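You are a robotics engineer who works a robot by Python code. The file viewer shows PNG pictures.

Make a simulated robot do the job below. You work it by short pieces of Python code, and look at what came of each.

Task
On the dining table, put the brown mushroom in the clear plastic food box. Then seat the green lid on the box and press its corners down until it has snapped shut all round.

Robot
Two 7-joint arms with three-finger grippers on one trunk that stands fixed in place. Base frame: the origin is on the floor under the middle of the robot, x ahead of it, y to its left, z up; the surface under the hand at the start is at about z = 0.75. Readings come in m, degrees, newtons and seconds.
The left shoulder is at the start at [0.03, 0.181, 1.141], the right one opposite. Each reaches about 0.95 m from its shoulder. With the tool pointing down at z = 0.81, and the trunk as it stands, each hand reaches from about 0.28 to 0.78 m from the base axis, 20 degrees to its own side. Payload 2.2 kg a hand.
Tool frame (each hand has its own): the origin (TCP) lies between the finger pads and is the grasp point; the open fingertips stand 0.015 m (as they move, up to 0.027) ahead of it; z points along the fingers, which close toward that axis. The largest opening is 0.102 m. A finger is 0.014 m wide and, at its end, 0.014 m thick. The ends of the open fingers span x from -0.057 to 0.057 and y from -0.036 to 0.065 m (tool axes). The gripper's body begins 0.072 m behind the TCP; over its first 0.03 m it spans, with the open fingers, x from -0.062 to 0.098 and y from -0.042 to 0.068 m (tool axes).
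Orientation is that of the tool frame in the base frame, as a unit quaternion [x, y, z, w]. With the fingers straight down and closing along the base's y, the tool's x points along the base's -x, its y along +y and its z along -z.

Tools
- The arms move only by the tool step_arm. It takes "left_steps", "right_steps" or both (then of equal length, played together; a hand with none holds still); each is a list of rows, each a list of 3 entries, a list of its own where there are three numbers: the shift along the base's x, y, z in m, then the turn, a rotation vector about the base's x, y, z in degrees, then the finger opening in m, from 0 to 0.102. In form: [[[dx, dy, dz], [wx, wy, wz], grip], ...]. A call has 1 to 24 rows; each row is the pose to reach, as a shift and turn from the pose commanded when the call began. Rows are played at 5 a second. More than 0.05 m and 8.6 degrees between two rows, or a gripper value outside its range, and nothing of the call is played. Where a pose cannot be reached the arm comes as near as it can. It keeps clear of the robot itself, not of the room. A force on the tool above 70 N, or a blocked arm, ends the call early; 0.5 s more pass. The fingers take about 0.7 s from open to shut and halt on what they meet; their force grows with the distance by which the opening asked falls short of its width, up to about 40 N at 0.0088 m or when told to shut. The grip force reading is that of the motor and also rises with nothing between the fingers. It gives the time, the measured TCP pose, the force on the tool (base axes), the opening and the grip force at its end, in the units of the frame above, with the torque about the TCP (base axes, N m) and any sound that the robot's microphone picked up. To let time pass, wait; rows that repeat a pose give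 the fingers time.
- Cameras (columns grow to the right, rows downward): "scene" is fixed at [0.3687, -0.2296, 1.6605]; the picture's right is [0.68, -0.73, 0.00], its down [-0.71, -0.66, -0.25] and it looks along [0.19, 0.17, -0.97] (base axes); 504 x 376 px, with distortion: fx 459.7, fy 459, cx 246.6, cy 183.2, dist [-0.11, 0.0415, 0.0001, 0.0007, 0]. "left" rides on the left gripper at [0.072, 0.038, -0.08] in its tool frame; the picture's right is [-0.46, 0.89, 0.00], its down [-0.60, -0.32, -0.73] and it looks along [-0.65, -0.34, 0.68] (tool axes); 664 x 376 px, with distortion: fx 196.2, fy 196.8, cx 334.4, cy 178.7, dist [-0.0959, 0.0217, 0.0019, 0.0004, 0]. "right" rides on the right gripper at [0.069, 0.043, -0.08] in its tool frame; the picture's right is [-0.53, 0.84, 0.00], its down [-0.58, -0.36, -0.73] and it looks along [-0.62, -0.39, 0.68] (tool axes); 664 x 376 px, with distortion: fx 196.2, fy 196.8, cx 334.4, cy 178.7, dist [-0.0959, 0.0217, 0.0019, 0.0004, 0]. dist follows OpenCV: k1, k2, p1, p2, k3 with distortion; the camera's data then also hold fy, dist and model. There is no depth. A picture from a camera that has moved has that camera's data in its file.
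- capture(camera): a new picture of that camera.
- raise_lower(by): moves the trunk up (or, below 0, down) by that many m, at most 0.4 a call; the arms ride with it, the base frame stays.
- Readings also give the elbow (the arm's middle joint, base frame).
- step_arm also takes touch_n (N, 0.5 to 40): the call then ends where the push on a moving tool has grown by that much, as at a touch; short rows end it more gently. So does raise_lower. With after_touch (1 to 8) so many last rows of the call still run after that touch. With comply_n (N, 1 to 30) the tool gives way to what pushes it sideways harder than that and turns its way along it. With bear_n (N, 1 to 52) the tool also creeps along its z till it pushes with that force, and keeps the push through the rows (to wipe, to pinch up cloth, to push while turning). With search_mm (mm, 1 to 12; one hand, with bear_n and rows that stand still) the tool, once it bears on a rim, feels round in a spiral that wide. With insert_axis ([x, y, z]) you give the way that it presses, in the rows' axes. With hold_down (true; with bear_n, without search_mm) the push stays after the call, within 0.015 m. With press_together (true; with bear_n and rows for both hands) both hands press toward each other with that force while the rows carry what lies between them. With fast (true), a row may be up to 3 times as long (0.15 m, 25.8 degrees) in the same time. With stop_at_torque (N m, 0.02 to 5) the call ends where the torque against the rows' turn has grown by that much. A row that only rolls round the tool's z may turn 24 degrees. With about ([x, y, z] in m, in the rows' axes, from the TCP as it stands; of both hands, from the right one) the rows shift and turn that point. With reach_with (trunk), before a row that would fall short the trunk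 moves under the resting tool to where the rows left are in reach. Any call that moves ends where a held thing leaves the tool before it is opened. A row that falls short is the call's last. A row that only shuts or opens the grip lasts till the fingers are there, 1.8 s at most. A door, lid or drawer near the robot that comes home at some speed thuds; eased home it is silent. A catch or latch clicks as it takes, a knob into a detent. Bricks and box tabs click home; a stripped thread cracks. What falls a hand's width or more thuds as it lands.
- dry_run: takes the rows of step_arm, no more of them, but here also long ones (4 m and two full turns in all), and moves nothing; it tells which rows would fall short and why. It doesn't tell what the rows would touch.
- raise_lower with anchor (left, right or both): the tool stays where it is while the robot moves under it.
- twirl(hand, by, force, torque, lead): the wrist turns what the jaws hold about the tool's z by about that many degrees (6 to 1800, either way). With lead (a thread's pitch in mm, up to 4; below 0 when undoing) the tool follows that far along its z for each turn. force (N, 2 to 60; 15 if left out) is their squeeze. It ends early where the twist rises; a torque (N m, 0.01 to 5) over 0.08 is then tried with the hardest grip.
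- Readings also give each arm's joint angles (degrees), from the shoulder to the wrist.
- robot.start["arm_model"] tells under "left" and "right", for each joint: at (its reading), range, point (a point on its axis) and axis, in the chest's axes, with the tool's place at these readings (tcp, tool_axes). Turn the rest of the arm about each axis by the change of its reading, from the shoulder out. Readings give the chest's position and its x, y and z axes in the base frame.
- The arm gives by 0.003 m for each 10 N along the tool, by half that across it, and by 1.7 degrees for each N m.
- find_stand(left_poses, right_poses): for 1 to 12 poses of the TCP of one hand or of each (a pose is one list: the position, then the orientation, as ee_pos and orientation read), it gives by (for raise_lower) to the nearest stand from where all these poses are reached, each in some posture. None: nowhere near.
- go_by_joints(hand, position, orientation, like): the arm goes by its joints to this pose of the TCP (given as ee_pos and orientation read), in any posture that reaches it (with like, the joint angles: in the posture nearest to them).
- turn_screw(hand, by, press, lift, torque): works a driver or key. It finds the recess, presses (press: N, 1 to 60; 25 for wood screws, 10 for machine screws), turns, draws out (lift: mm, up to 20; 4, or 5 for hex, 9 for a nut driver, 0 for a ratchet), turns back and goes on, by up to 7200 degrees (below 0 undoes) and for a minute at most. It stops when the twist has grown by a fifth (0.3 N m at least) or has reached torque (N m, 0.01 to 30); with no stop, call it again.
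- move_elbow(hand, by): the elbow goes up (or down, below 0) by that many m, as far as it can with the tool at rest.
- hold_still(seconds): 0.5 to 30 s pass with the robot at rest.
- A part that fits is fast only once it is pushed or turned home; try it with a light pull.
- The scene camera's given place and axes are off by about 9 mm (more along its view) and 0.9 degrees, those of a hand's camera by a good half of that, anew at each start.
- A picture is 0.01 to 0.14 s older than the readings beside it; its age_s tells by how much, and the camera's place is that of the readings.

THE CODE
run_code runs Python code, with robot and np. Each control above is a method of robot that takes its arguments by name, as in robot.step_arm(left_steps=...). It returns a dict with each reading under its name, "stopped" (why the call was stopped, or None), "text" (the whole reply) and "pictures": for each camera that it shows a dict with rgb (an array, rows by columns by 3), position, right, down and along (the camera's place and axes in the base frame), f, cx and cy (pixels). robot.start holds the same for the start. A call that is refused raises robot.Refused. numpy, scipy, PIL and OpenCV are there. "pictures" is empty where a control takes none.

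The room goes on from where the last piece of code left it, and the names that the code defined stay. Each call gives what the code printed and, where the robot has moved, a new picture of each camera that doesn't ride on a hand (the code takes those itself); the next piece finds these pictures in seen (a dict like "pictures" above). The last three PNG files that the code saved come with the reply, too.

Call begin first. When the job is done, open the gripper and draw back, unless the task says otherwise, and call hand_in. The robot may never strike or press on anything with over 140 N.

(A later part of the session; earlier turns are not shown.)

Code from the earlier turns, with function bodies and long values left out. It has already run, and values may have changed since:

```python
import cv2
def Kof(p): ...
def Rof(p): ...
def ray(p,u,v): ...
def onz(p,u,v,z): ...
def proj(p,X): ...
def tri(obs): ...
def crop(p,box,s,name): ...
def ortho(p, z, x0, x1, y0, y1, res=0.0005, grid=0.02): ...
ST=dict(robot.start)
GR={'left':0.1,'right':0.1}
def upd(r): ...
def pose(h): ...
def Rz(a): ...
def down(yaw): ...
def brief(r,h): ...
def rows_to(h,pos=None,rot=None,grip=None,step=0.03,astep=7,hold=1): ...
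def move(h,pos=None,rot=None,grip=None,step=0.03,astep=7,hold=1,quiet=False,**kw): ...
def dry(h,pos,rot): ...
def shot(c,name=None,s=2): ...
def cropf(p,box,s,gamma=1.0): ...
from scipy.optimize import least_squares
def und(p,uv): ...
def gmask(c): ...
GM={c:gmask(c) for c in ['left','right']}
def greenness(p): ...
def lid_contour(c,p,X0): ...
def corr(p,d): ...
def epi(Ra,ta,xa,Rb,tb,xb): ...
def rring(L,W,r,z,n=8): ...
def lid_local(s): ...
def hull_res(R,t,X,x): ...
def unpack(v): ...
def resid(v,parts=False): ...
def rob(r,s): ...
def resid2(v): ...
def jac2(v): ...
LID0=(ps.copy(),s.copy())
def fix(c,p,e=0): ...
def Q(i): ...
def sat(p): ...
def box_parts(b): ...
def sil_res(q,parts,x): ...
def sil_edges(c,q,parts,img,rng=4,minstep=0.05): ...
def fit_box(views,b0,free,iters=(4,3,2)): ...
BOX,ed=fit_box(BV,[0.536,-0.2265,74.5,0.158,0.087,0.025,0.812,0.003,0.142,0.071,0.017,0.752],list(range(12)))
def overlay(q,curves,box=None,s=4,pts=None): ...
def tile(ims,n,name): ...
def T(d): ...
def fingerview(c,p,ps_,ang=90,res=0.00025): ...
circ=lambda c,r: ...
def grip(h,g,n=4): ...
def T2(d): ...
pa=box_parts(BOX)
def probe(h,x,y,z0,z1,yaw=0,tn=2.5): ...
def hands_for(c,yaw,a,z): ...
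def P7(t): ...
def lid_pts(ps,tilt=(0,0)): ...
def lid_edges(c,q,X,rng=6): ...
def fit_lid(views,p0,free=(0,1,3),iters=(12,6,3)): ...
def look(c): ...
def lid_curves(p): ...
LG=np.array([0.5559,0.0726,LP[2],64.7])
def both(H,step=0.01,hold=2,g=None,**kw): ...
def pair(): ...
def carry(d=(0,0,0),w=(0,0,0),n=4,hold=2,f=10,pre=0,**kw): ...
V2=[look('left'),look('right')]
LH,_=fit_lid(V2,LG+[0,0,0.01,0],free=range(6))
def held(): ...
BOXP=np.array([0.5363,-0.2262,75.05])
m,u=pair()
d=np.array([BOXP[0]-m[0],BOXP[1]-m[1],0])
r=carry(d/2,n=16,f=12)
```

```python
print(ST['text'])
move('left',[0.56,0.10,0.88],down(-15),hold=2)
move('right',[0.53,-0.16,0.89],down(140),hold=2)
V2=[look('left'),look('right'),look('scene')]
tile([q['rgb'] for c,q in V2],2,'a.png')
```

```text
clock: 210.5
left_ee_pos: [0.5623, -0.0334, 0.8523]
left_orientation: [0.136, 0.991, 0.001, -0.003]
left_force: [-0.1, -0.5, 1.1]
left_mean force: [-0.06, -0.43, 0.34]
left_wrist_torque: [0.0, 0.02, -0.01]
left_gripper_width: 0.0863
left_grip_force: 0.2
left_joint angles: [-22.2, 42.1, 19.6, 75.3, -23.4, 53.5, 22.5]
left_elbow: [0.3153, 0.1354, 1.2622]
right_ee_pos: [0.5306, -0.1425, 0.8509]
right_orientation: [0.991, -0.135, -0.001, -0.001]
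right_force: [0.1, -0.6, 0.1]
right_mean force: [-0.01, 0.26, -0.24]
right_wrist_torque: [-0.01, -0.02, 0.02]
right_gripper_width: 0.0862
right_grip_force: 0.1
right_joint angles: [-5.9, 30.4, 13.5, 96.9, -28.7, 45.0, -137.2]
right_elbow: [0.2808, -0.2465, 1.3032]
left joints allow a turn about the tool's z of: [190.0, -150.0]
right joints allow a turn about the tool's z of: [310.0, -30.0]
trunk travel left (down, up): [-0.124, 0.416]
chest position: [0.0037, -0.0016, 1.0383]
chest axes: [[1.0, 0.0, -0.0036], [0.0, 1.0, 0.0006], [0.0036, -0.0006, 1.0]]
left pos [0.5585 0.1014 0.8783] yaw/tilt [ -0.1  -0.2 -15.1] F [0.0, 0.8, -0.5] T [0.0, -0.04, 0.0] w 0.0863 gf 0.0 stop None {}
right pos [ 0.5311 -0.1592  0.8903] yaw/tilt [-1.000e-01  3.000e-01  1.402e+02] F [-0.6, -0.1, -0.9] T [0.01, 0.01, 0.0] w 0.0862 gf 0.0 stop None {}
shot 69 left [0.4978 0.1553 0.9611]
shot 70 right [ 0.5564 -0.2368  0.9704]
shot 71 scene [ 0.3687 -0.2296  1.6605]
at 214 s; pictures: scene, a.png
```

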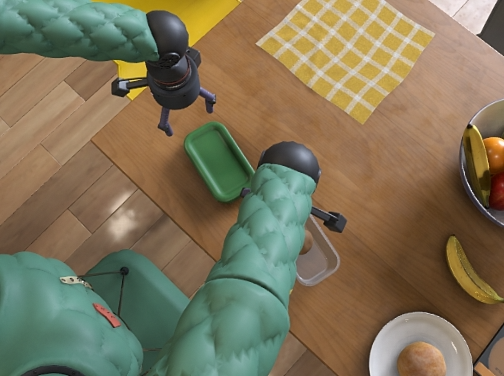

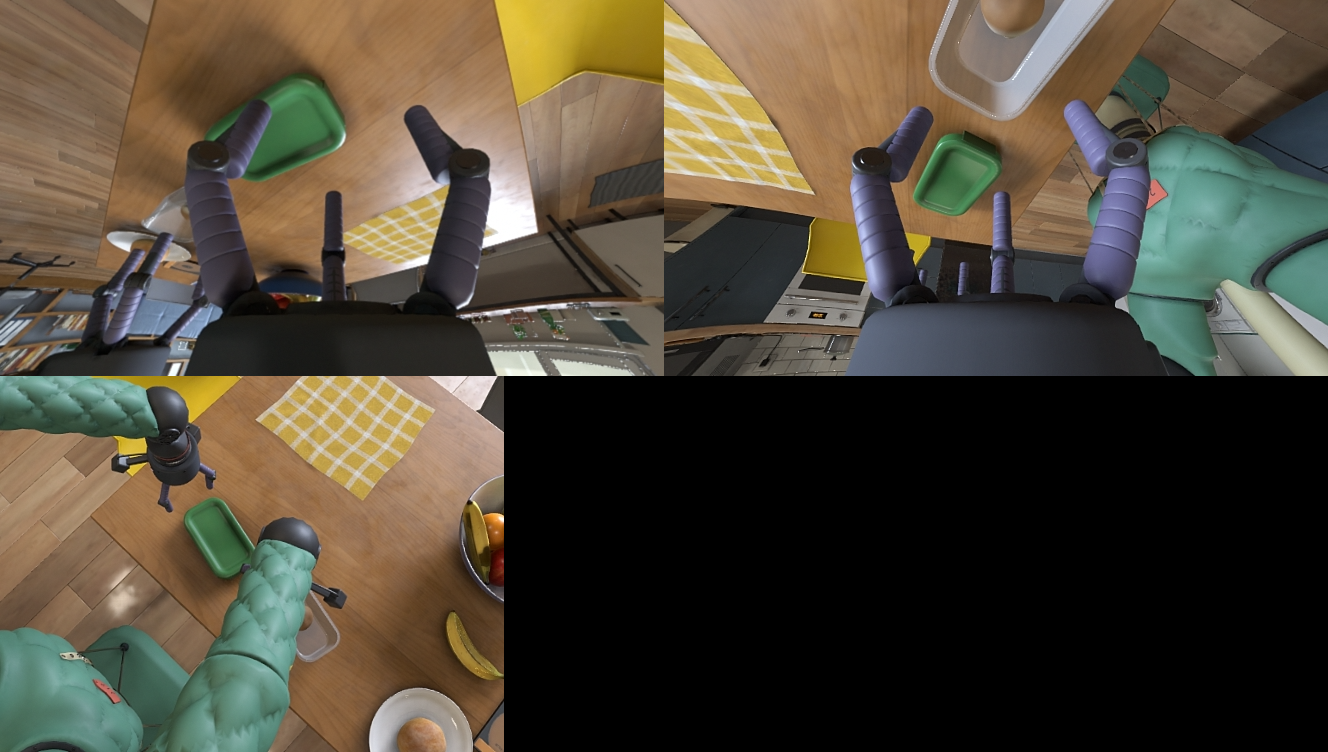

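```python
c0=onz(V2[2][1],219,161,0.773); print(c0)
LP,ed=fit_lid(V2,[c0[0],c0[1],0.7728,73],iters=(15,8,4,3))
tile([overlay(q,lid_curves(LP),pts=e,s=3) for (c,q),e in zip(V2,ed)],3,'a.png')
for nm,a,b in [('bl',(367,77),(392,85)),('br',(645,77),(697,85)),('tl',(357,130),(380,180)),('tr',(652,130),(712,178))]:
    X,e=tri([(Q(4),250+a[0]/6-.5,85+a[1]/6-.5),(Q(5),245+b[0]/6-.5,145+b[1]/6-.5)]); print(nm,np.round(X-[LID0[0][0],LID0[0][1],0],4),e)
    o,d=ray(Q(5),245+b[0]/6-.5,145+b[1]/6-.5); print('   on x=-0.086',np.round(o+d*(LID0[0][0]-0.086-o[0])/d[0]-[LID0[0][0],LID0[0][1],0],4))
B3,ed=fit_box(V2[1:],BOX,[0,1,2],iters=(3,))
```

```text
[0.55047084 0.00283246 0.773     ]
lid [5.51700e-01 4.00000e-03 7.72800e-01 7.52254e+01 0.00000e+00 0.00000e+00] [142, 113, 110] 0.25
bl [-0.0856 -0.0241  0.7507] [array([-0.,  0.]), array([ 0., -0.])]
   on x=-0.086 [-0.086  -0.024   0.7511]
br [-0.0852  0.0243  0.7501] [array([-0.3,  0. ]), array([ 0.3, -0. ])]
   on x=-0.086 [-0.086   0.0239  0.751 ]
tl [-0.0871 -0.0238  0.7726] [array([-0.,  0.]), array([ 0., -0.])]
   on x=-0.086 [-0.086  -0.024   0.7716]
tr [-0.0864  0.0239  0.7715] [array([ 0.2, -0. ]), array([-0.2,  0. ])]
   on x=-0.086 [-0.086   0.0242  0.7711]
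[ 5.35800e-01 -2.27300e-01  7.54477e+01  1.61300e-01  9.05000e-02
  2.56000e-02  8.07600e-01  4.50000e-03  1.43100e-01  7.25000e-02
  2.09000e-02  7.50600e-01] 233 0.22
at 214 s; pictures: a.png
```

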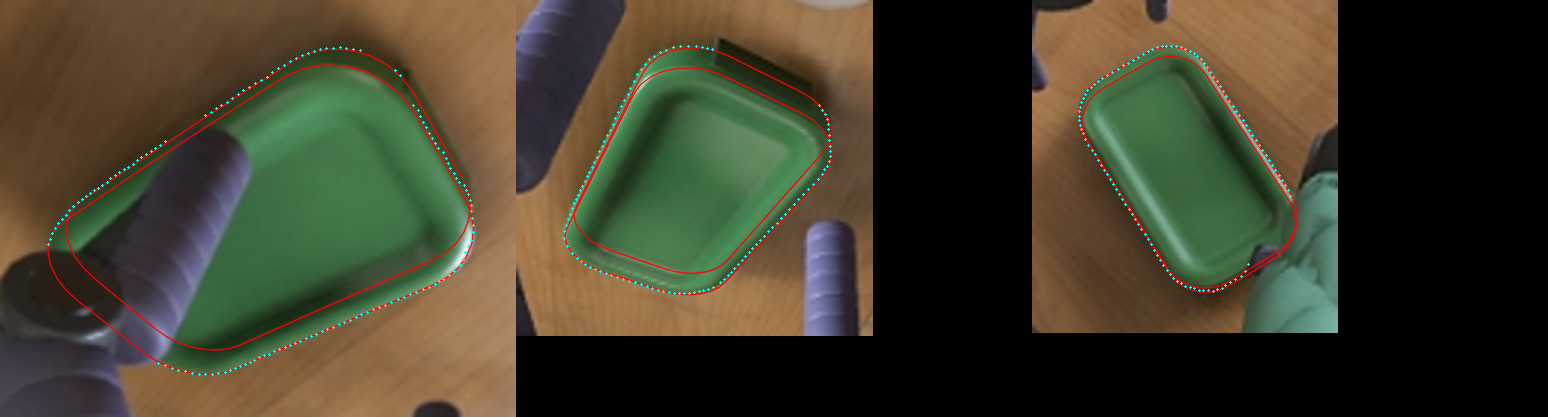

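```python
LG=LP[:4].copy()
GR['left']=GR['right']=0.026
H=hands_for(LG,LG[3],0.110,0.85)
move('left',*H['left'],hold=2); move('right',*H['right'],hold=2)
both(hands_for(LG,LG[3],0.110,0.812))
V2=[look('left'),look('right')]
LP,ed=fit_lid(V2,LG)
LG=(LG+LP[:4])/2
r=both(hands_for(LG,LG[3],0.110,0.782),step=0.003,touch_n=3)
if not r['stopped']:
    r=both(hands_for(LG,LG[3],0.099,0.782),step=0.001,touch_n=5); pair()
V2=[look('left'),look('right')]
tile([np.array(cropf(q,(100,60,450,270),3,0.8)) for c,q in V2],1,'a.png')
```

```text
left pos [0.5785 0.1108 0.8531] yaw/tilt [  0.    0.1 -14.3] F [0.1, 1.2, -1.0] T [0.02, 0.01, 0.01] w 0.0244 gf 0.1 stop None {}
right pos [ 0.5232 -0.1022  0.8501] yaw/tilt [ -0.    0.2 164.9] F [1.0, -0.4, 0.5] T [0.0, -0.01, -0.01] w 0.0236 gf 0.0 stop None {}
left pos [0.5807 0.1096 0.811 ] yaw/tilt [  0.1  -0.1 -14.9] F [-0.3, -0.1, 0.4] T [0.01, 0.0, 0.0] w 0.0238 gf 0.1 stop None {}
right pos [ 0.5248 -0.1034  0.8128] yaw/tilt [ -0.    0.2 164.9] F [-0.4, -0.3, 1.0] T [0.01, -0.02, 0.0] w 0.0236 gf 0.0 stop None {}
shot 72 left [0.5204 0.1643 0.8911]
shot 73 right [ 0.5788 -0.162   0.8912]
lid [5.51900e-01 3.30000e-03 7.72800e-01 7.54915e+01 0.00000e+00 0.00000e+00] [167, 150] 0.5
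left pos [0.5799 0.1092 0.7815] yaw/tilt [  0.1  -0.1 -14.7] F [-0.8, -0.3, 0.2] T [0.01, 0.0, 0.03] w 0.0238 gf 0.1 stop None {}
right pos [ 0.5242 -0.1023  0.7819] yaw/tilt [  0.2  -0.2 165.3] F [0.3, -0.2, 0.3] T [0.01, 0.03, -0.02] w 0.0236 gf 0.0 stop None {}
left pos [0.5772 0.1031 0.7804] yaw/tilt [  0.1   0.  -14.8] F [0.4, 1.3, 1.1] T [0.02, 0.01, -0.02] w 0.0238 gf 0.0 stop stopped in row 12 (left hand): the force on the tool changed by as much as was asked; the commanded pose now lies on the row's line, as far along as the tool got {}
right pos [ 0.5255 -0.0939  0.781 ] yaw/tilt [ -0.   -0.  165.9] F [0.3, -0.7, -0.1] T [-0.02, -0.02, -0.02] w 0.0236 gf 0.0 stop stopped in row 12 (left hand): the force on the tool changed by as much as was asked; the commanded pose now lies on the row's line, as far along as the tool got {}
mid [0.5514 0.0046 0.7807] half 0.1018 yaw 75.3 dz -0.0006 FL [ 1.4 -0.1  1.1] FR [-0.6 -0.5 -0.1]
shot 74 left [0.5164 0.1591 0.863 ]
shot 75 right [ 0.5805 -0.1527  0.8607]
at 224 s; pictures: scene, a.png
```

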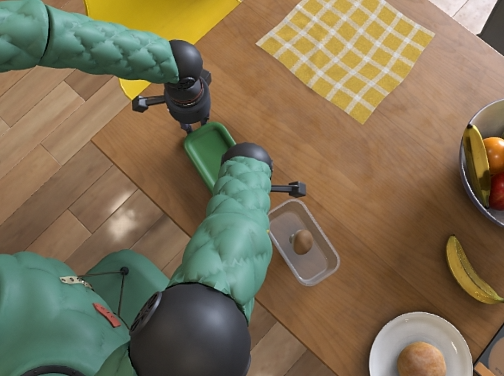

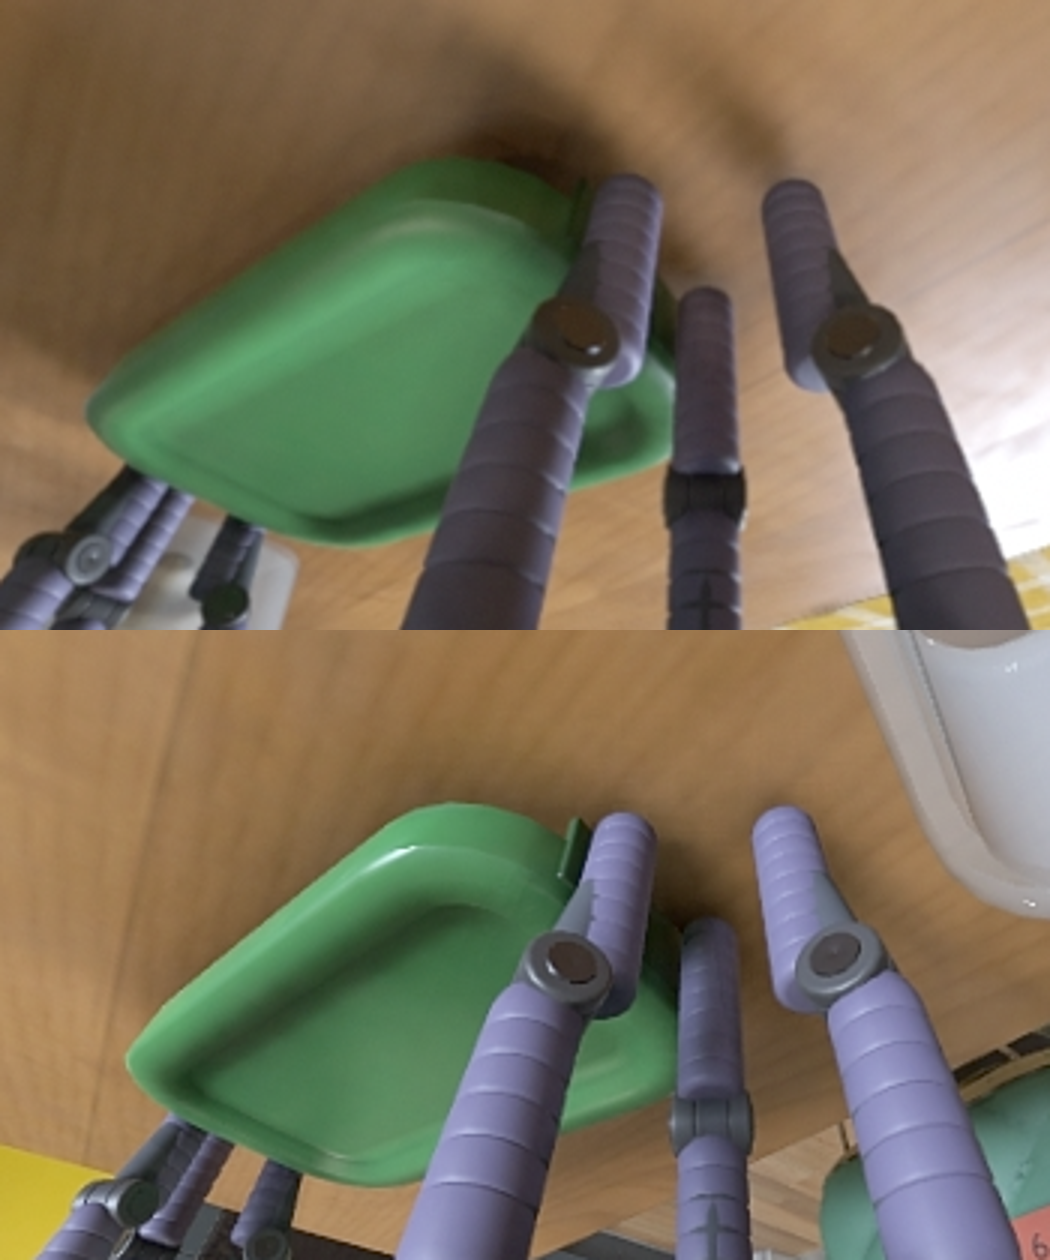

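```python
def lidnow():
    m,u=pair(); V=[look('left'),look('right')]
    L,ed=fit_lid(V,[m[0],m[1],m[2]-0.008,np.degrees(np.arctan2(u[1],u[0]))],free=range(6),iters=(8,4,3))
    v=np.cross([0,0,1],u); print('lid rel hands mm',np.round(np.array([(L[:3]-m)@u,(L[:3]-m)@v,L[2]-m[2]])*1000,1))
    return L,V
r=carry(n=10,hold=0,f=25)
r=carry([0,0,0.007],n=4,f=25); assert held()
L,V=lidnow()
r=carry([0,0.04,0],n=14,f=25); assert held()
r=carry([0,-0.04,0],n=14,f=25); assert held()
L,V=lidnow()
tile([np.array(cropf(q,(100,60,450,270),3,0.8)) for c,q in V],1,'a.png')
```

```text
left pos [0.5785 0.1039 0.7824] yaw/tilt [  0.8  -0.2 -14.9] F [4.9, 24.6, -0.8] T [0.26, -0.05, -0.18] w 0.0233 gf 0.0 stop None {}
right pos [ 0.5256 -0.0927  0.7806] yaw/tilt [  0.3   1.  165.4] F [-4.4, -24.9, 0.8] T [-0.23, -0.01, -0.24] w 0.0234 gf 0.1 stop None {}
mid [0.552  0.0056 0.7815] half 0.1018 yaw 74.94 dz 0.0018 FL [25.   1.7 -0.8] FR [-25.2  -2.2   0.8]
left pos [0.5781 0.1023 0.7892] yaw/tilt [  0.9  -0.2 -14.9] F [4.8, 25.2, -0.2] T [0.31, -0.04, -0.18] w 0.0233 gf 0.0 stop None {}
right pos [ 0.5257 -0.0928  0.7867] yaw/tilt [  0.3   1.  165.5] F [-4.5, -24.7, 0.1] T [-0.21, 0.02, -0.22] w 0.0234 gf 0.0 stop None {}
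mid [0.5519 0.0048 0.7879] half 0.101 yaw 74.97 dz 0.0025 FL [25.6  1.9 -0.2] FR [-25.   -2.1   0.1]
mid [0.5519 0.0048 0.7879] half 0.101 yaw 74.97 dz 0.0025 FL [25.6  1.9 -0.2] FR [-25.   -2.1   0.1]
shot 76 left [0.5176 0.1562 0.8708]
shot 77 right [ 0.5818 -0.1516  0.8659]
lid [ 5.52300e-01  3.90000e-03  7.78900e-01  7.49735e+01  7.15900e-01
 -6.04700e-01] [144, 149] 0.29
lid rel hands mm [-0.8 -0.6 -9.1]
left pos [0.5787 0.1429 0.7914] yaw/tilt [  0.9  -0.3 -14.9] F [3.9, 23.9, 0.4] T [0.28, -0.04, -0.22] w 0.0233 gf 0.0 stop None {}
right pos [ 0.5242 -0.0533  0.7867] yaw/tilt [  0.7   1.2 165.5] F [-4.2, -24.3, 0.1] T [-0.17, 0.03, -0.19] w 0.0234 gf 0.1 stop None {}
mid [0.5514 0.0448 0.789 ] half 0.1018 yaw 74.48 dz 0.0047 FL [24.1  2.6  0.4] FR [-24.5  -2.5   0.1]
left pos [0.5784 0.1032 0.7895] yaw/tilt [  0.8  -0.3 -14.8] F [4.8, 25.3, 0.2] T [0.28, -0.06, -0.21] w 0.0233 gf 0.0 stop None {}
right pos [ 0.5255 -0.092   0.7866] yaw/tilt [  0.5   0.8 165.5] F [-4.9, -24.1, -0.5] T [-0.18, 0.05, -0.16] w 0.0234 gf 0.1 stop None {}
mid [0.5519 0.0056 0.788 ] half 0.1011 yaw 74.84 dz 0.0029 FL [25.7  2.   0.2] FR [-24.5  -1.6  -0.5]
mid [0.5519 0.0056 0.788 ] half 0.1011 yaw 74.84 dz 0.0029 FL [25.7  2.   0.2] FR [-24.5  -1.6  -0.5]
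shot 78 left [0.5175 0.156  0.8706]
shot 79 right [ 0.5819 -0.1512  0.8656]
lid [ 5.52200e-01  3.90000e-03  7.78900e-01  7.43237e+01  6.92000e-01
 -4.83000e-01] [145, 149] 0.3
lid rel hands mm [-1.7 -0.7 -9.2]
at 234 s; pictures: scene, a.png
```

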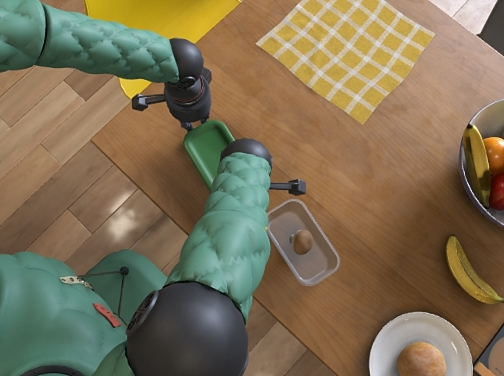

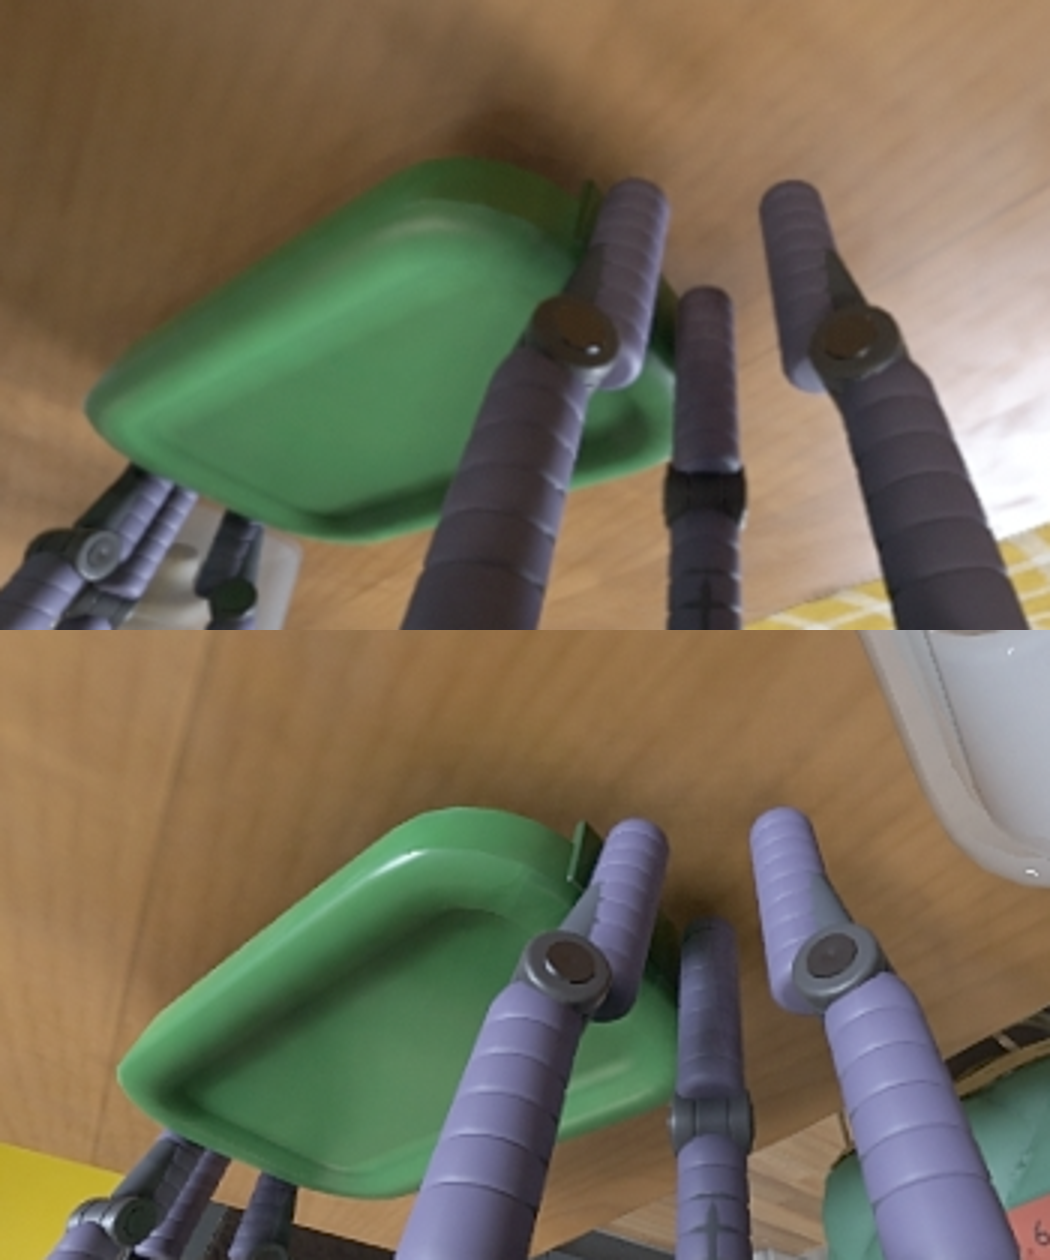

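```python
np.set_printoptions(suppress=True)
def held(): 
    u=pose('left')[0]-pose('right')[0]; n=np.linalg.norm(u); u/=n
    return np.array(ST['left_force'])@u>15 and not ST['stopped'] and n>0.198
r=carry([0,0,0.032],[-0.7,0.3,0],n=10,f=25); assert held()
r=carry([0,0,0.032],n=10,f=25); assert held()
for k in range(6):
    m=(pose('left')[0]+pose('right')[0])/2
    d=np.array([BOXP[0]-m[0],BOXP[1]-m[1],0.852-m[2]])/(6-k)
    r=carry(d,n=16,f=25); assert held()
print(ST['left_joint angles'],ST['right_joint angles'])
L,V=lidnow()
pa=box_parts(BOX)
tile([overlay(q,lid_curves(L)+[pa[0][:40],pa[1][:40]],box=(100,30,420,270),s=3) for c,q in V],1,'a.png')
```

```text
left pos [0.5786 0.102  0.8205] yaw/tilt [  0.   -0.3 -14.7] F [5.0, 25.5, -0.2] T [0.24, -0.06, -0.2] w 0.0233 gf 0.0 stop None {}
right pos [ 0.525  -0.092   0.8197] yaw/tilt [  0.7   2.  165.4] F [-4.8, -24.6, 0.4] T [-0.18, 0.05, -0.21] w 0.0234 gf 0.0 stop None {}
mid [0.5518 0.005  0.8201] half 0.1006 yaw 74.56 dz 0.0008 FL [25.9  2.  -0.2] FR [-25.   -1.9   0.4]
left pos [0.5774 0.103  0.8524] yaw/tilt [  0.1  -0.3 -14.8] F [4.5, 24.6, -1.0] T [0.2, -0.1, -0.18] w 0.0241 gf 0.1 stop None {}
right pos [ 0.5254 -0.0923  0.852 ] yaw/tilt [  0.7   2.  165.4] F [-3.9, -24.9, 0.3] T [-0.17, 0.05, -0.18] w 0.0234 gf 0.0 stop None {}
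mid [0.5514 0.0054 0.8522] half 0.1011 yaw 75.09 dz 0.0004 FL [24.9  2.  -1. ] FR [-25.1  -2.6   0.3]
left pos [0.5755 0.0636 0.8524] yaw/tilt [  0.   -0.1 -14.6] F [6.3, 24.3, -0.8] T [0.29, -0.08, -0.12] w 0.0238 gf 0.1 stop None {}
right pos [ 0.5221 -0.1317  0.851 ] yaw/tilt [  0.7   1.8 165.5] F [-5.5, -23.9, 0.6] T [-0.16, 0.07, -0.11] w 0.0234 gf 0.1 stop None {}
mid [ 0.5488 -0.0341  0.8517] half 0.1012 yaw 74.71 dz 0.0014 FL [25.1  0.3 -0.8] FR [-24.5  -1.    0.6]
left pos [0.5729 0.025  0.8523] yaw/tilt [  0.   -0.1 -14.5] F [5.4, 24.6, 0.0] T [0.25, -0.09, -0.11] w 0.0238 gf 0.1 stop None {}
right pos [ 0.5217 -0.1708  0.8535] yaw/tilt [  0.8   1.8 165.5] F [-5.1, -23.8, -0.4] T [-0.18, 0.09, -0.1] w 0.0234 gf 0.1 stop None {}
mid [ 0.5473 -0.0729  0.8529] half 0.1012 yaw 75.35 dz -0.0012 FL [25.2  1.   0. ] FR [-24.3  -1.1  -0.4]
left pos [ 0.5707 -0.0132  0.8512] yaw/tilt [  0.   -0.1 -14.5] F [5.6, 25.1, -0.5] T [0.21, -0.12, -0.09] w 0.0238 gf 0.2 stop None {}
right pos [ 0.5188 -0.2082  0.8522] yaw/tilt [  0.8   1.8 165.5] F [-5.8, -24.5, 0.3] T [-0.18, 0.09, -0.08] w 0.0234 gf 0.2 stop None {}
mid [ 0.5448 -0.1107  0.8517] half 0.1009 yaw 75.1 dz -0.001 FL [25.7  1.  -0.5] FR [-25.2  -0.7   0.3]
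left pos [ 0.567  -0.0533  0.8513] yaw/tilt [  0.   -0.1 -14.5] F [5.9, 24.6, 0.3] T [0.21, -0.12, -0.08] w 0.0238 gf 0.0 stop None {}
right pos [ 0.5144 -0.2472  0.8532] yaw/tilt [  0.7   1.8 165.5] F [-6.1, -24.7, 0.6] T [-0.19, 0.1, -0.11] w 0.0234 gf 0.1 stop None {}
mid [ 0.5407 -0.1502  0.8522] half 0.1005 yaw 74.82 dz -0.0019 FL [25.3  0.7  0.3] FR [-25.4  -0.6   0.6]
left pos [ 0.5646 -0.0917  0.8506] yaw/tilt [  0.1  -0.1 -14.6] F [6.0, 22.6, -0.2] T [0.18, -0.1, -0.09] w 0.0238 gf 0.1 stop None {}
right pos [ 0.5132 -0.286   0.8541] yaw/tilt [  0.7   1.8 165.6] F [-5.5, -23.0, 0.8] T [-0.21, 0.1, -0.07] w 0.0234 gf 0.0 stop None {}
mid [ 0.5389 -0.1888  0.8524] half 0.1005 yaw 75.18 dz -0.0035 FL [23.4 -0.  -0.2] FR [-23.7  -0.6   0.8]
left pos [ 0.5627 -0.1275  0.8516] yaw/tilt [  0.1  -0.1 -14.6] F [5.8, 23.9, -0.5] T [0.21, -0.1, -0.06] w 0.0238 gf 0.0 stop None {}
right pos [ 0.5095 -0.3236  0.8516] yaw/tilt [  0.7   1.7 165.5] F [-5.0, -22.9, 0.2] T [-0.22, 0.09, -0.03] w 0.0234 gf 0.0 stop None {}
mid [ 0.5361 -0.2256  0.8516] half 0.1016 yaw 74.82 dz 0.0 FL [24.6  0.7 -0.5] FR [-23.4  -1.2   0.2]
[-29.9, 51.0, 18.6, 64.4, -20.7, 57.8, 28.2] [13.2, 23.6, 12.4, 97.8, -29.8, 45.4, -157.6]
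mid [ 0.5361 -0.2256  0.8516] half 0.1016 yaw 74.82 dz 0.0 FL [24.6  0.7 -0.5] FR [-23.4  -1.2   0.2]
shot 80 left [ 0.5015 -0.0734  0.9333]
shot 81 right [ 0.5673 -0.38    0.9334]
lid [ 0.537  -0.2264  0.8443 74.63   -0.9096 -0.1614] [70, 137] 0.15
lid rel hands mm [-0.6 -1.1 -7.3]
at 262 s; pictures: scene, a.png
```

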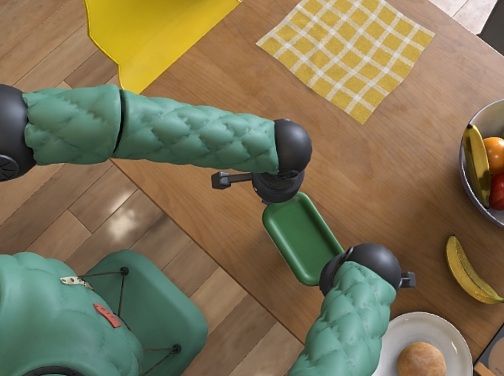

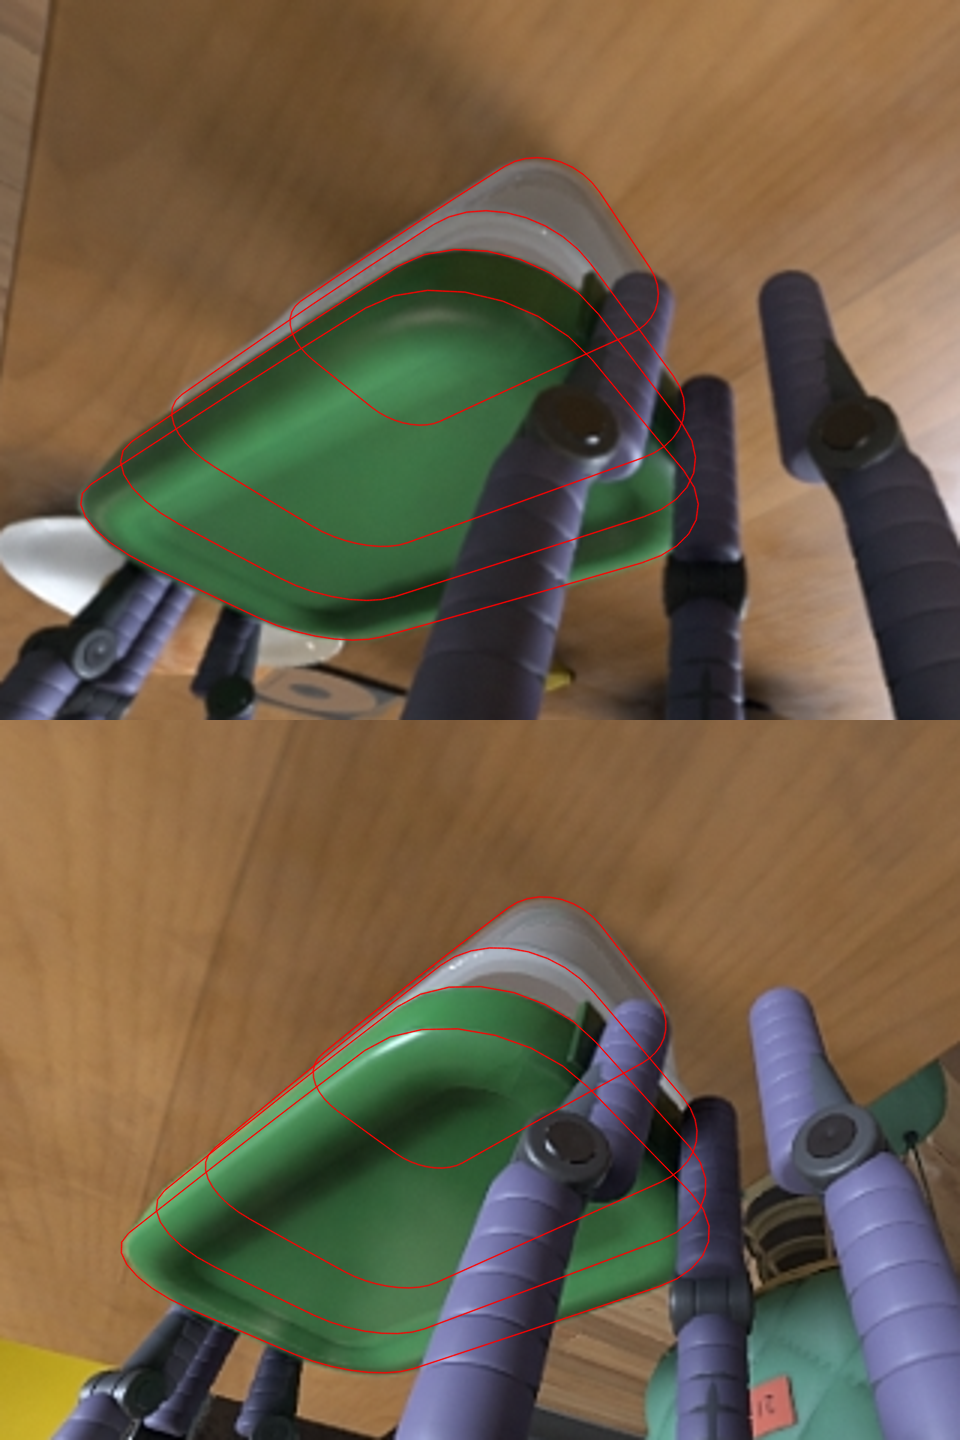

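```python
GM0=dict(GM)
def fmask(c,q):
    m=np.zeros((376,664),np.uint8)
    cv2.fillPoly(m,[np.array([(305,115),(328,115),(328,150),(348,150),(350,115),(385,115),(440,300),(230,300),(265,180),(290,150)],np.int32)],255); return m>0
def pert(q,e):
    R,t=corr(q,e); return R,t
def joint(V,L0,box=None,show=None):
    box=BOX.copy() if box is None else box
    L=np.array(L0,float); Ee=np.zeros((len(V),6))
    for rng in (5,3,2):
        Vq=[]
        for (c,q),e in zip(V,Ee):
            R,t=pert(q,e); qq=dict(q); qq.update(position=t,right=R[0],down=R[1],along=R[2]); Vq.append((c,qq))
        X=lid_pts(L,L[4:]); pa=box_parts(box); le=[];be=[]
        for c,q in Vq:
            le.append(lid_edges(c,q,X,rng))
            if c!='scene': GM[c]=fmask(c,q)
            e=sil_edges(c,q,pa,sat(q),rng,0.03)
            if len(e): e=e[hull_res(Rof(q),q['position'],X,und(q,e))*q['f']>3]
            be.append(e)
        lx=[und(q,e) if len(e) else None for (c,q),e in zip(V,le)]; bx=[und(q,e) if len(e) else None for (c,q),e in zip(V,be)]
        def f(v):
            X=lid_pts(v[:6],v[4:6]); out=[]
            for k,(c,q) in enumerate(V):
                R,t=pert(q,v[6+6*k:12+6*k])
                if lx[k] is not None: out.append(rob(hull_res(R,t,X,lx[k])*q['f'],0.3)*0.4)
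                if bx[k] is not None: out.append(rob(np.min([hull_res(R,t,Y,bx[k]) for Y in pa],0)*q['f'],0.4)*0.4)
                out.append(v[6+6*k:12+6*k]/(np.r_[[0.0007]*3,[0.002]*3] if c!='scene' else np.r_[[0.0002]*3,[0.0002]*3]))
            return np.concatenate(out)
        so=least_squares(f,np.r_[L,Ee.ravel()],x_scale=np.r_[[.001]*3,[.5]*3,[.001]*(6*len(V))],max_nfev=30)
        L=so.x[:6]; Ee=so.x[6:].reshape(-1,6)
    GM.update(GM0)
    d=Rz(-box[2]).apply(np.r_[L[:2]-box[:2],0]); tl=Rz(-box[2]).apply([L[4],L[5],0])
    print('lid',np.round(L,4),'| in box frame mm',np.round(d[:2]*1000,1),'dyaw',round(L[3]-box[2],2),'roll,pitch',np.round(tl[:2],2),[len(e) for e in le],[len(e) for e in be]); print(np.round(Ee*1000,1))
    if show: tile([overlay(q,lid_curves(L)+[pa[0][:40],pa[1][:40]],box=(100,30,420,270) if c!='scene' else (240,170,370,310),s=3,pts=np.vstack([a,b])) for (c,q),a,b in zip(Vq,le,be)],2,show)
    return L
L=joint(V,L)
r=carry([BOX[0]-L[0],BOX[1]-L[1],-0.0105],[-L[4]*0.7,-L[5]*0.7,(BOX[2]-L[3])*0.8],n=8,f=25); assert held()
L,V=lidnow()
V.append(look('scene'))
L=joint(V,L,show='a.png')
```

```text
lid [ 0.5378 -0.2255  0.8438 74.5963 -0.6688  0.0689] | in box frame mm [ 1.5 -1.2] dyaw -0.47 roll,pitch [-0.11  0.66] [74, 135] [98, 40]
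[[ 1.  -0.6  0.6  0.1 -1.6 -0.2]
 [-0.3 -0.1 -0.  -0.9  2.2  0.9]]
left pos [ 0.5608 -0.1271  0.841 ] yaw/tilt [  0.5   0.1 -14.4] F [5.6, 23.2, 0.0] T [0.19, 0.01, 0.02] w 0.0238 gf 0.1 stop None {}
right pos [ 0.5109 -0.3241  0.8433] yaw/tilt [  0.8   1.7 165.7] F [-5.7, -23.2, 0.2] T [-0.2, 0.02, -0.08] w 0.0234 gf 0.0 stop None {}
mid [ 0.5358 -0.2256  0.8422] half 0.1016 yaw 75.79 dz -0.0023 FL [23.9  0.3  0. ] FR [-23.9  -0.2   0.2]
mid [ 0.5358 -0.2256  0.8422] half 0.1016 yaw 75.79 dz -0.0023 FL [23.9  0.3  0. ] FR [-23.9  -0.2   0.2]
shot 82 left [ 0.5005 -0.0745  0.9222]
shot 83 right [ 0.5661 -0.3802  0.9231]
lid [ 0.5358 -0.2238  0.8335 75.0315 -1.1349  0.444 ] [81, 123] 0.2
lid rel hands mm [ 1.8  0.4 -8.6]
shot 84 scene [ 0.3687 -0.2296  1.6605]
lid [ 0.5365 -0.2262  0.8329 74.8846 -0.854   0.0938] | in box frame mm [ 0.5 -0.1] dyaw -0.18 roll,pitch [-0.13  0.85] [80, 122, 98] [70, 36, 0]
[[ 0.3 -0.   0.7  1.4 -0.3  0. ]
 [-0.7 -1.  -0.2 -2.7  1.6  1.9]
 [ 0.3 -0.3  0.  -0.2 -0.3  0.1]]
at 265 s; pictures: scene, a.png
```

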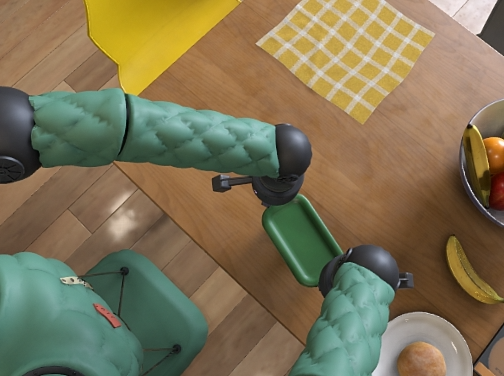

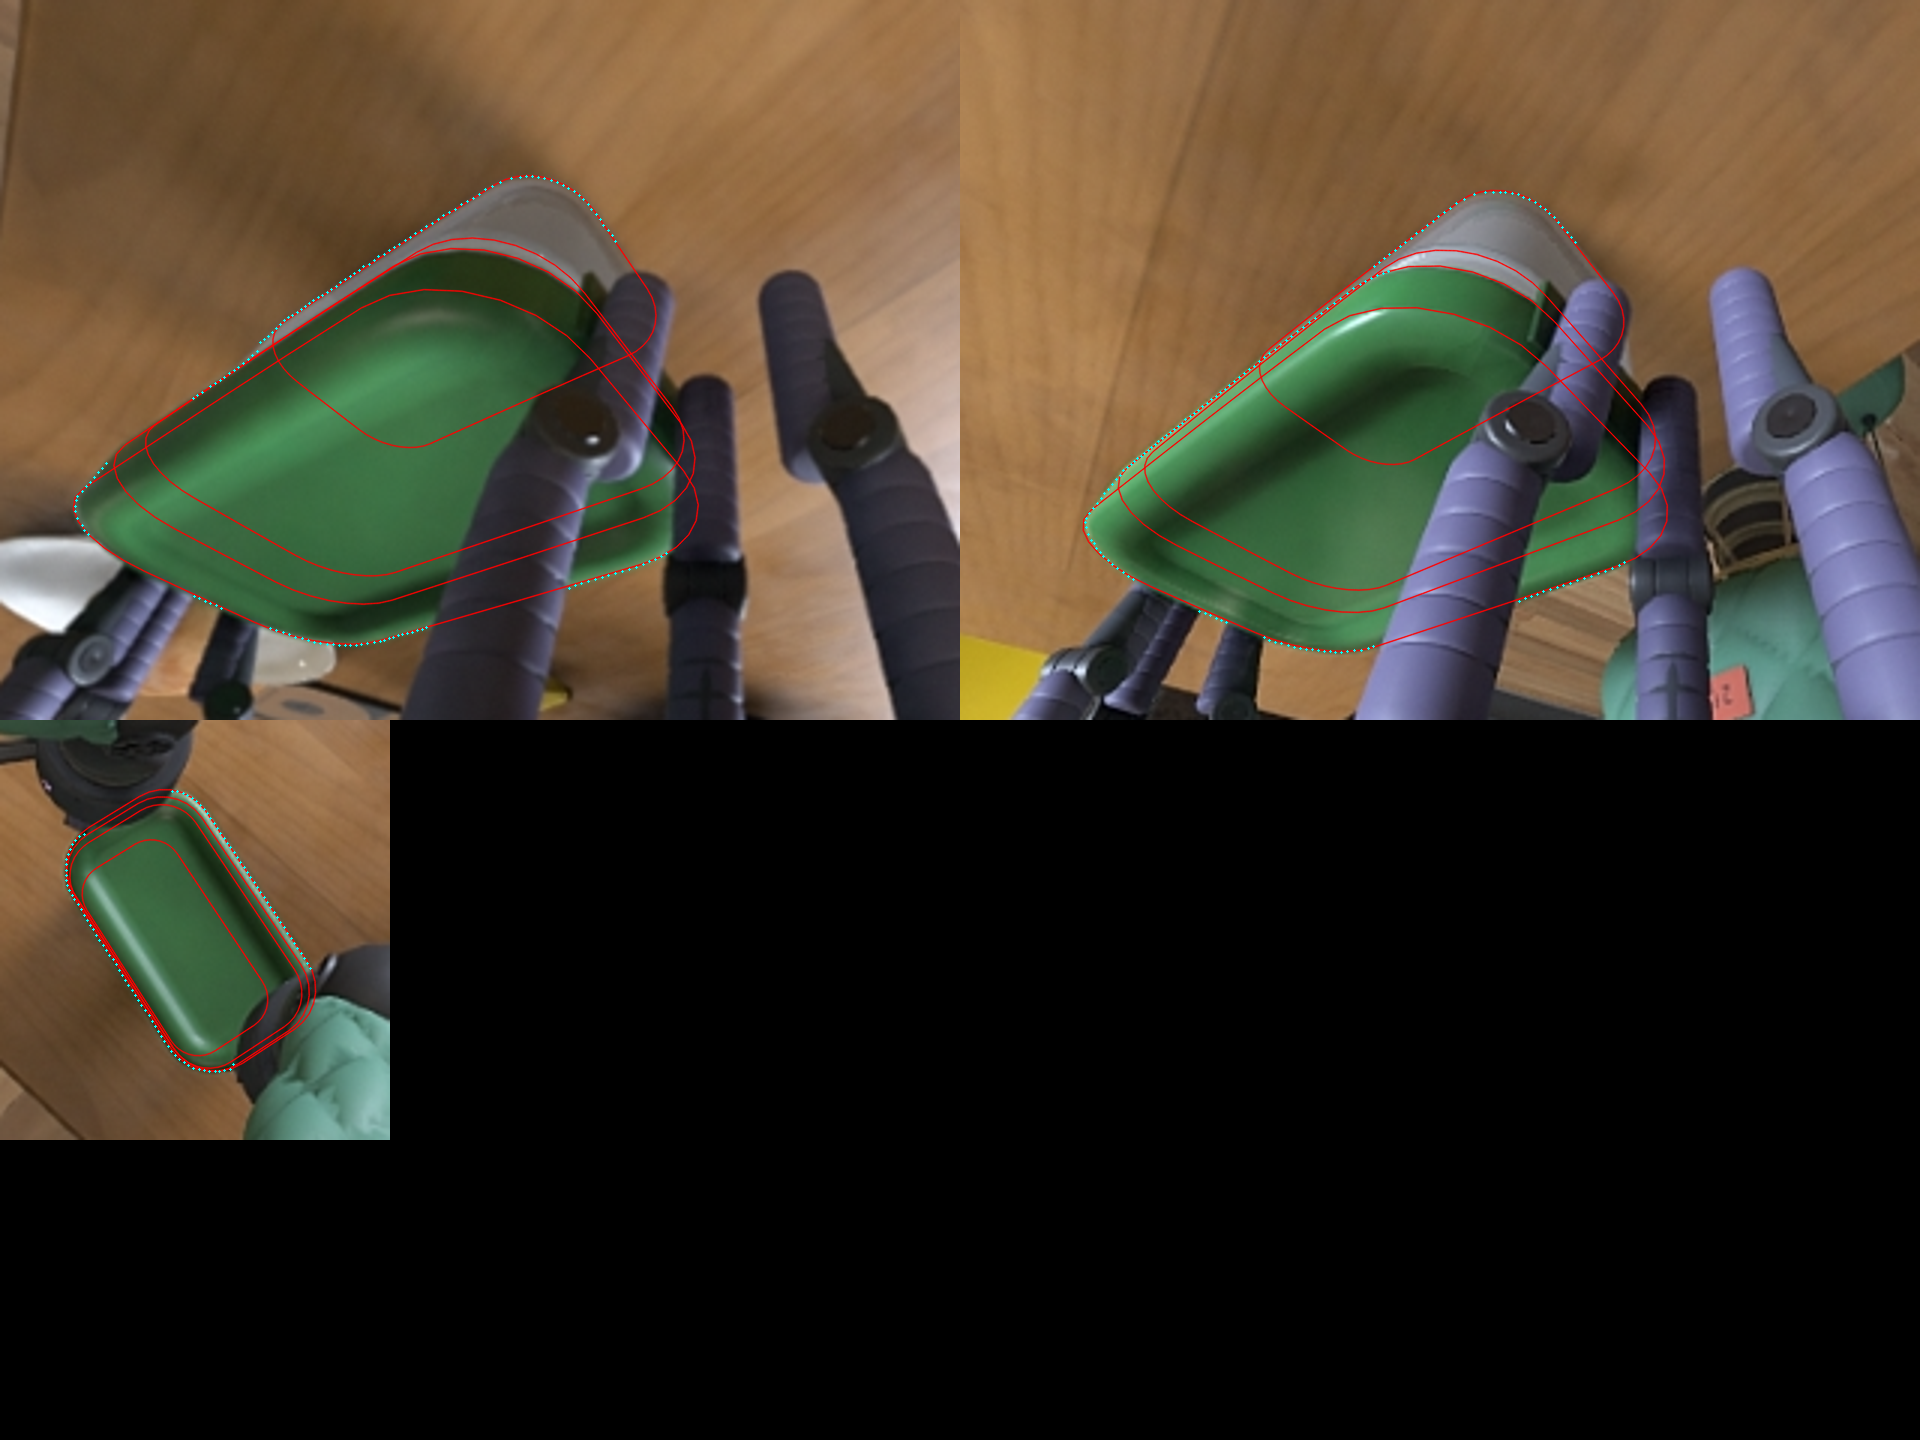

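```python
def fz(): return ST['left_force'][2],ST['right_force'][2]
r=carry([0,0,-0.003],[0.7,-0.1,0.1],n=3,f=22); assert held()
for k in range(3):
    r=carry([0,0,-0.003],n=3,f=22); assert held()
    if sum(fz())>3: break
L,V=lidnow(); V.append(look('scene'))
L=joint(V,L)
tile([np.array(cropf(q,(110,60,350,260),4,0.7)) for c,q in V[:2]],2,'a.png')
```

```text
left pos [ 0.5612 -0.1289  0.8404] yaw/tilt [  1.1  -0.1 -14.2] F [5.0, 21.5, -0.5] T [0.15, -0.14, -0.08] w 0.0238 gf 0.1 stop None {}
right pos [ 0.5096 -0.3255  0.8379] yaw/tilt [  0.3   0.2 165.9] F [-5.0, -20.4, -0.7] T [-0.19, 0.09, -0.06] w 0.0234 gf 0.1 stop None {}
mid [ 0.5354 -0.2272  0.8392] half 0.1016 yaw 75.29 dz 0.0025 FL [22.1  0.6 -0.5] FR [-21.   -0.3  -0.7]
left pos [ 0.5603 -0.1286  0.8373] yaw/tilt [  1.1  -0.1 -14.2] F [4.8, 22.4, -0.7] T [0.13, -0.13, -0.02] w 0.0238 gf 0.0 stop None {}
right pos [ 0.5105 -0.3242  0.836 ] yaw/tilt [  0.3   0.2 165.9] F [-5.9, -22.0, 0.0] T [-0.16, 0.15, -0.04] w 0.0234 gf 0.1 stop None {}
mid [ 0.5354 -0.2264  0.8366] half 0.1009 yaw 75.72 dz 0.0013 FL [22.9  0.9 -0.7] FR [-22.8   0.3   0. ]
left pos [ 0.5595 -0.1292  0.8325] yaw/tilt [  1.3   0.1 -14.2] F [4.5, 20.9, -0.2] T [0.17, -0.1, -0.06] w 0.0238 gf 0.0 stop None {}
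right pos [ 0.5093 -0.3253  0.8306] yaw/tilt [  0.3   0.2 165.7] F [-5.2, -21.5, -0.6] T [-0.19, 0.12, -0.09] w 0.0234 gf 0.0 stop None {}
mid [ 0.5344 -0.2272  0.8316] half 0.1012 yaw 75.64 dz 0.0019 FL [21.4  0.8 -0.2] FR [-22.1  -0.3  -0.6]
left pos [ 0.5609 -0.1296  0.8292] yaw/tilt [  1.3   0.1 -14.2] F [5.7, 21.5, -0.8] T [0.2, -0.07, -0.06] w 0.0238 gf 0.1 stop None {}
right pos [ 0.5091 -0.3246  0.8269] yaw/tilt [  0.2   0.2 165.7] F [-5.4, -21.2, -0.4] T [-0.19, 0.09, -0.05] w 0.0234 gf 0.1 stop None {}
mid [ 0.535  -0.2271  0.828 ] half 0.1009 yaw 75.12 dz 0.0023 FL [22.2  0.  -0.8] FR [-21.9  -0.2  -0.4]
mid [ 0.535  -0.2271  0.828 ] half 0.1009 yaw 75.12 dz 0.0023 FL [22.2  0.  -0.8] FR [-21.9  -0.2  -0.4]
shot 85 left [ 0.4994 -0.078   0.912 ]
shot 86 right [ 0.5651 -0.3843  0.9081]
lid [ 0.5348 -0.2286  0.8213 74.7959 -0.0329 -0.2498] [115, 130] 0.18
lid rel hands mm [-1.5 -0.2 -6.7]
shot 87 scene [ 0.3687 -0.2296  1.6605]
lid [ 0.5356 -0.2272  0.8202 74.8079  0.1427 -0.1387] | in box frame mm [-0.7  0.5] dyaw -0.25 roll,pitch [-0.1  -0.17] [115, 130, 99] [32, 28, 0]
[[ 1.4 -0.8  0.4 -1.6 -0.2 -1.5]
 [-1.1 -0.3  0.6 -2.1  0.8  2.9]
 [ 0.2 -0.1  0.  -0.1 -0.2  0. ]]
at 270 s; pictures: scene, a.png
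```

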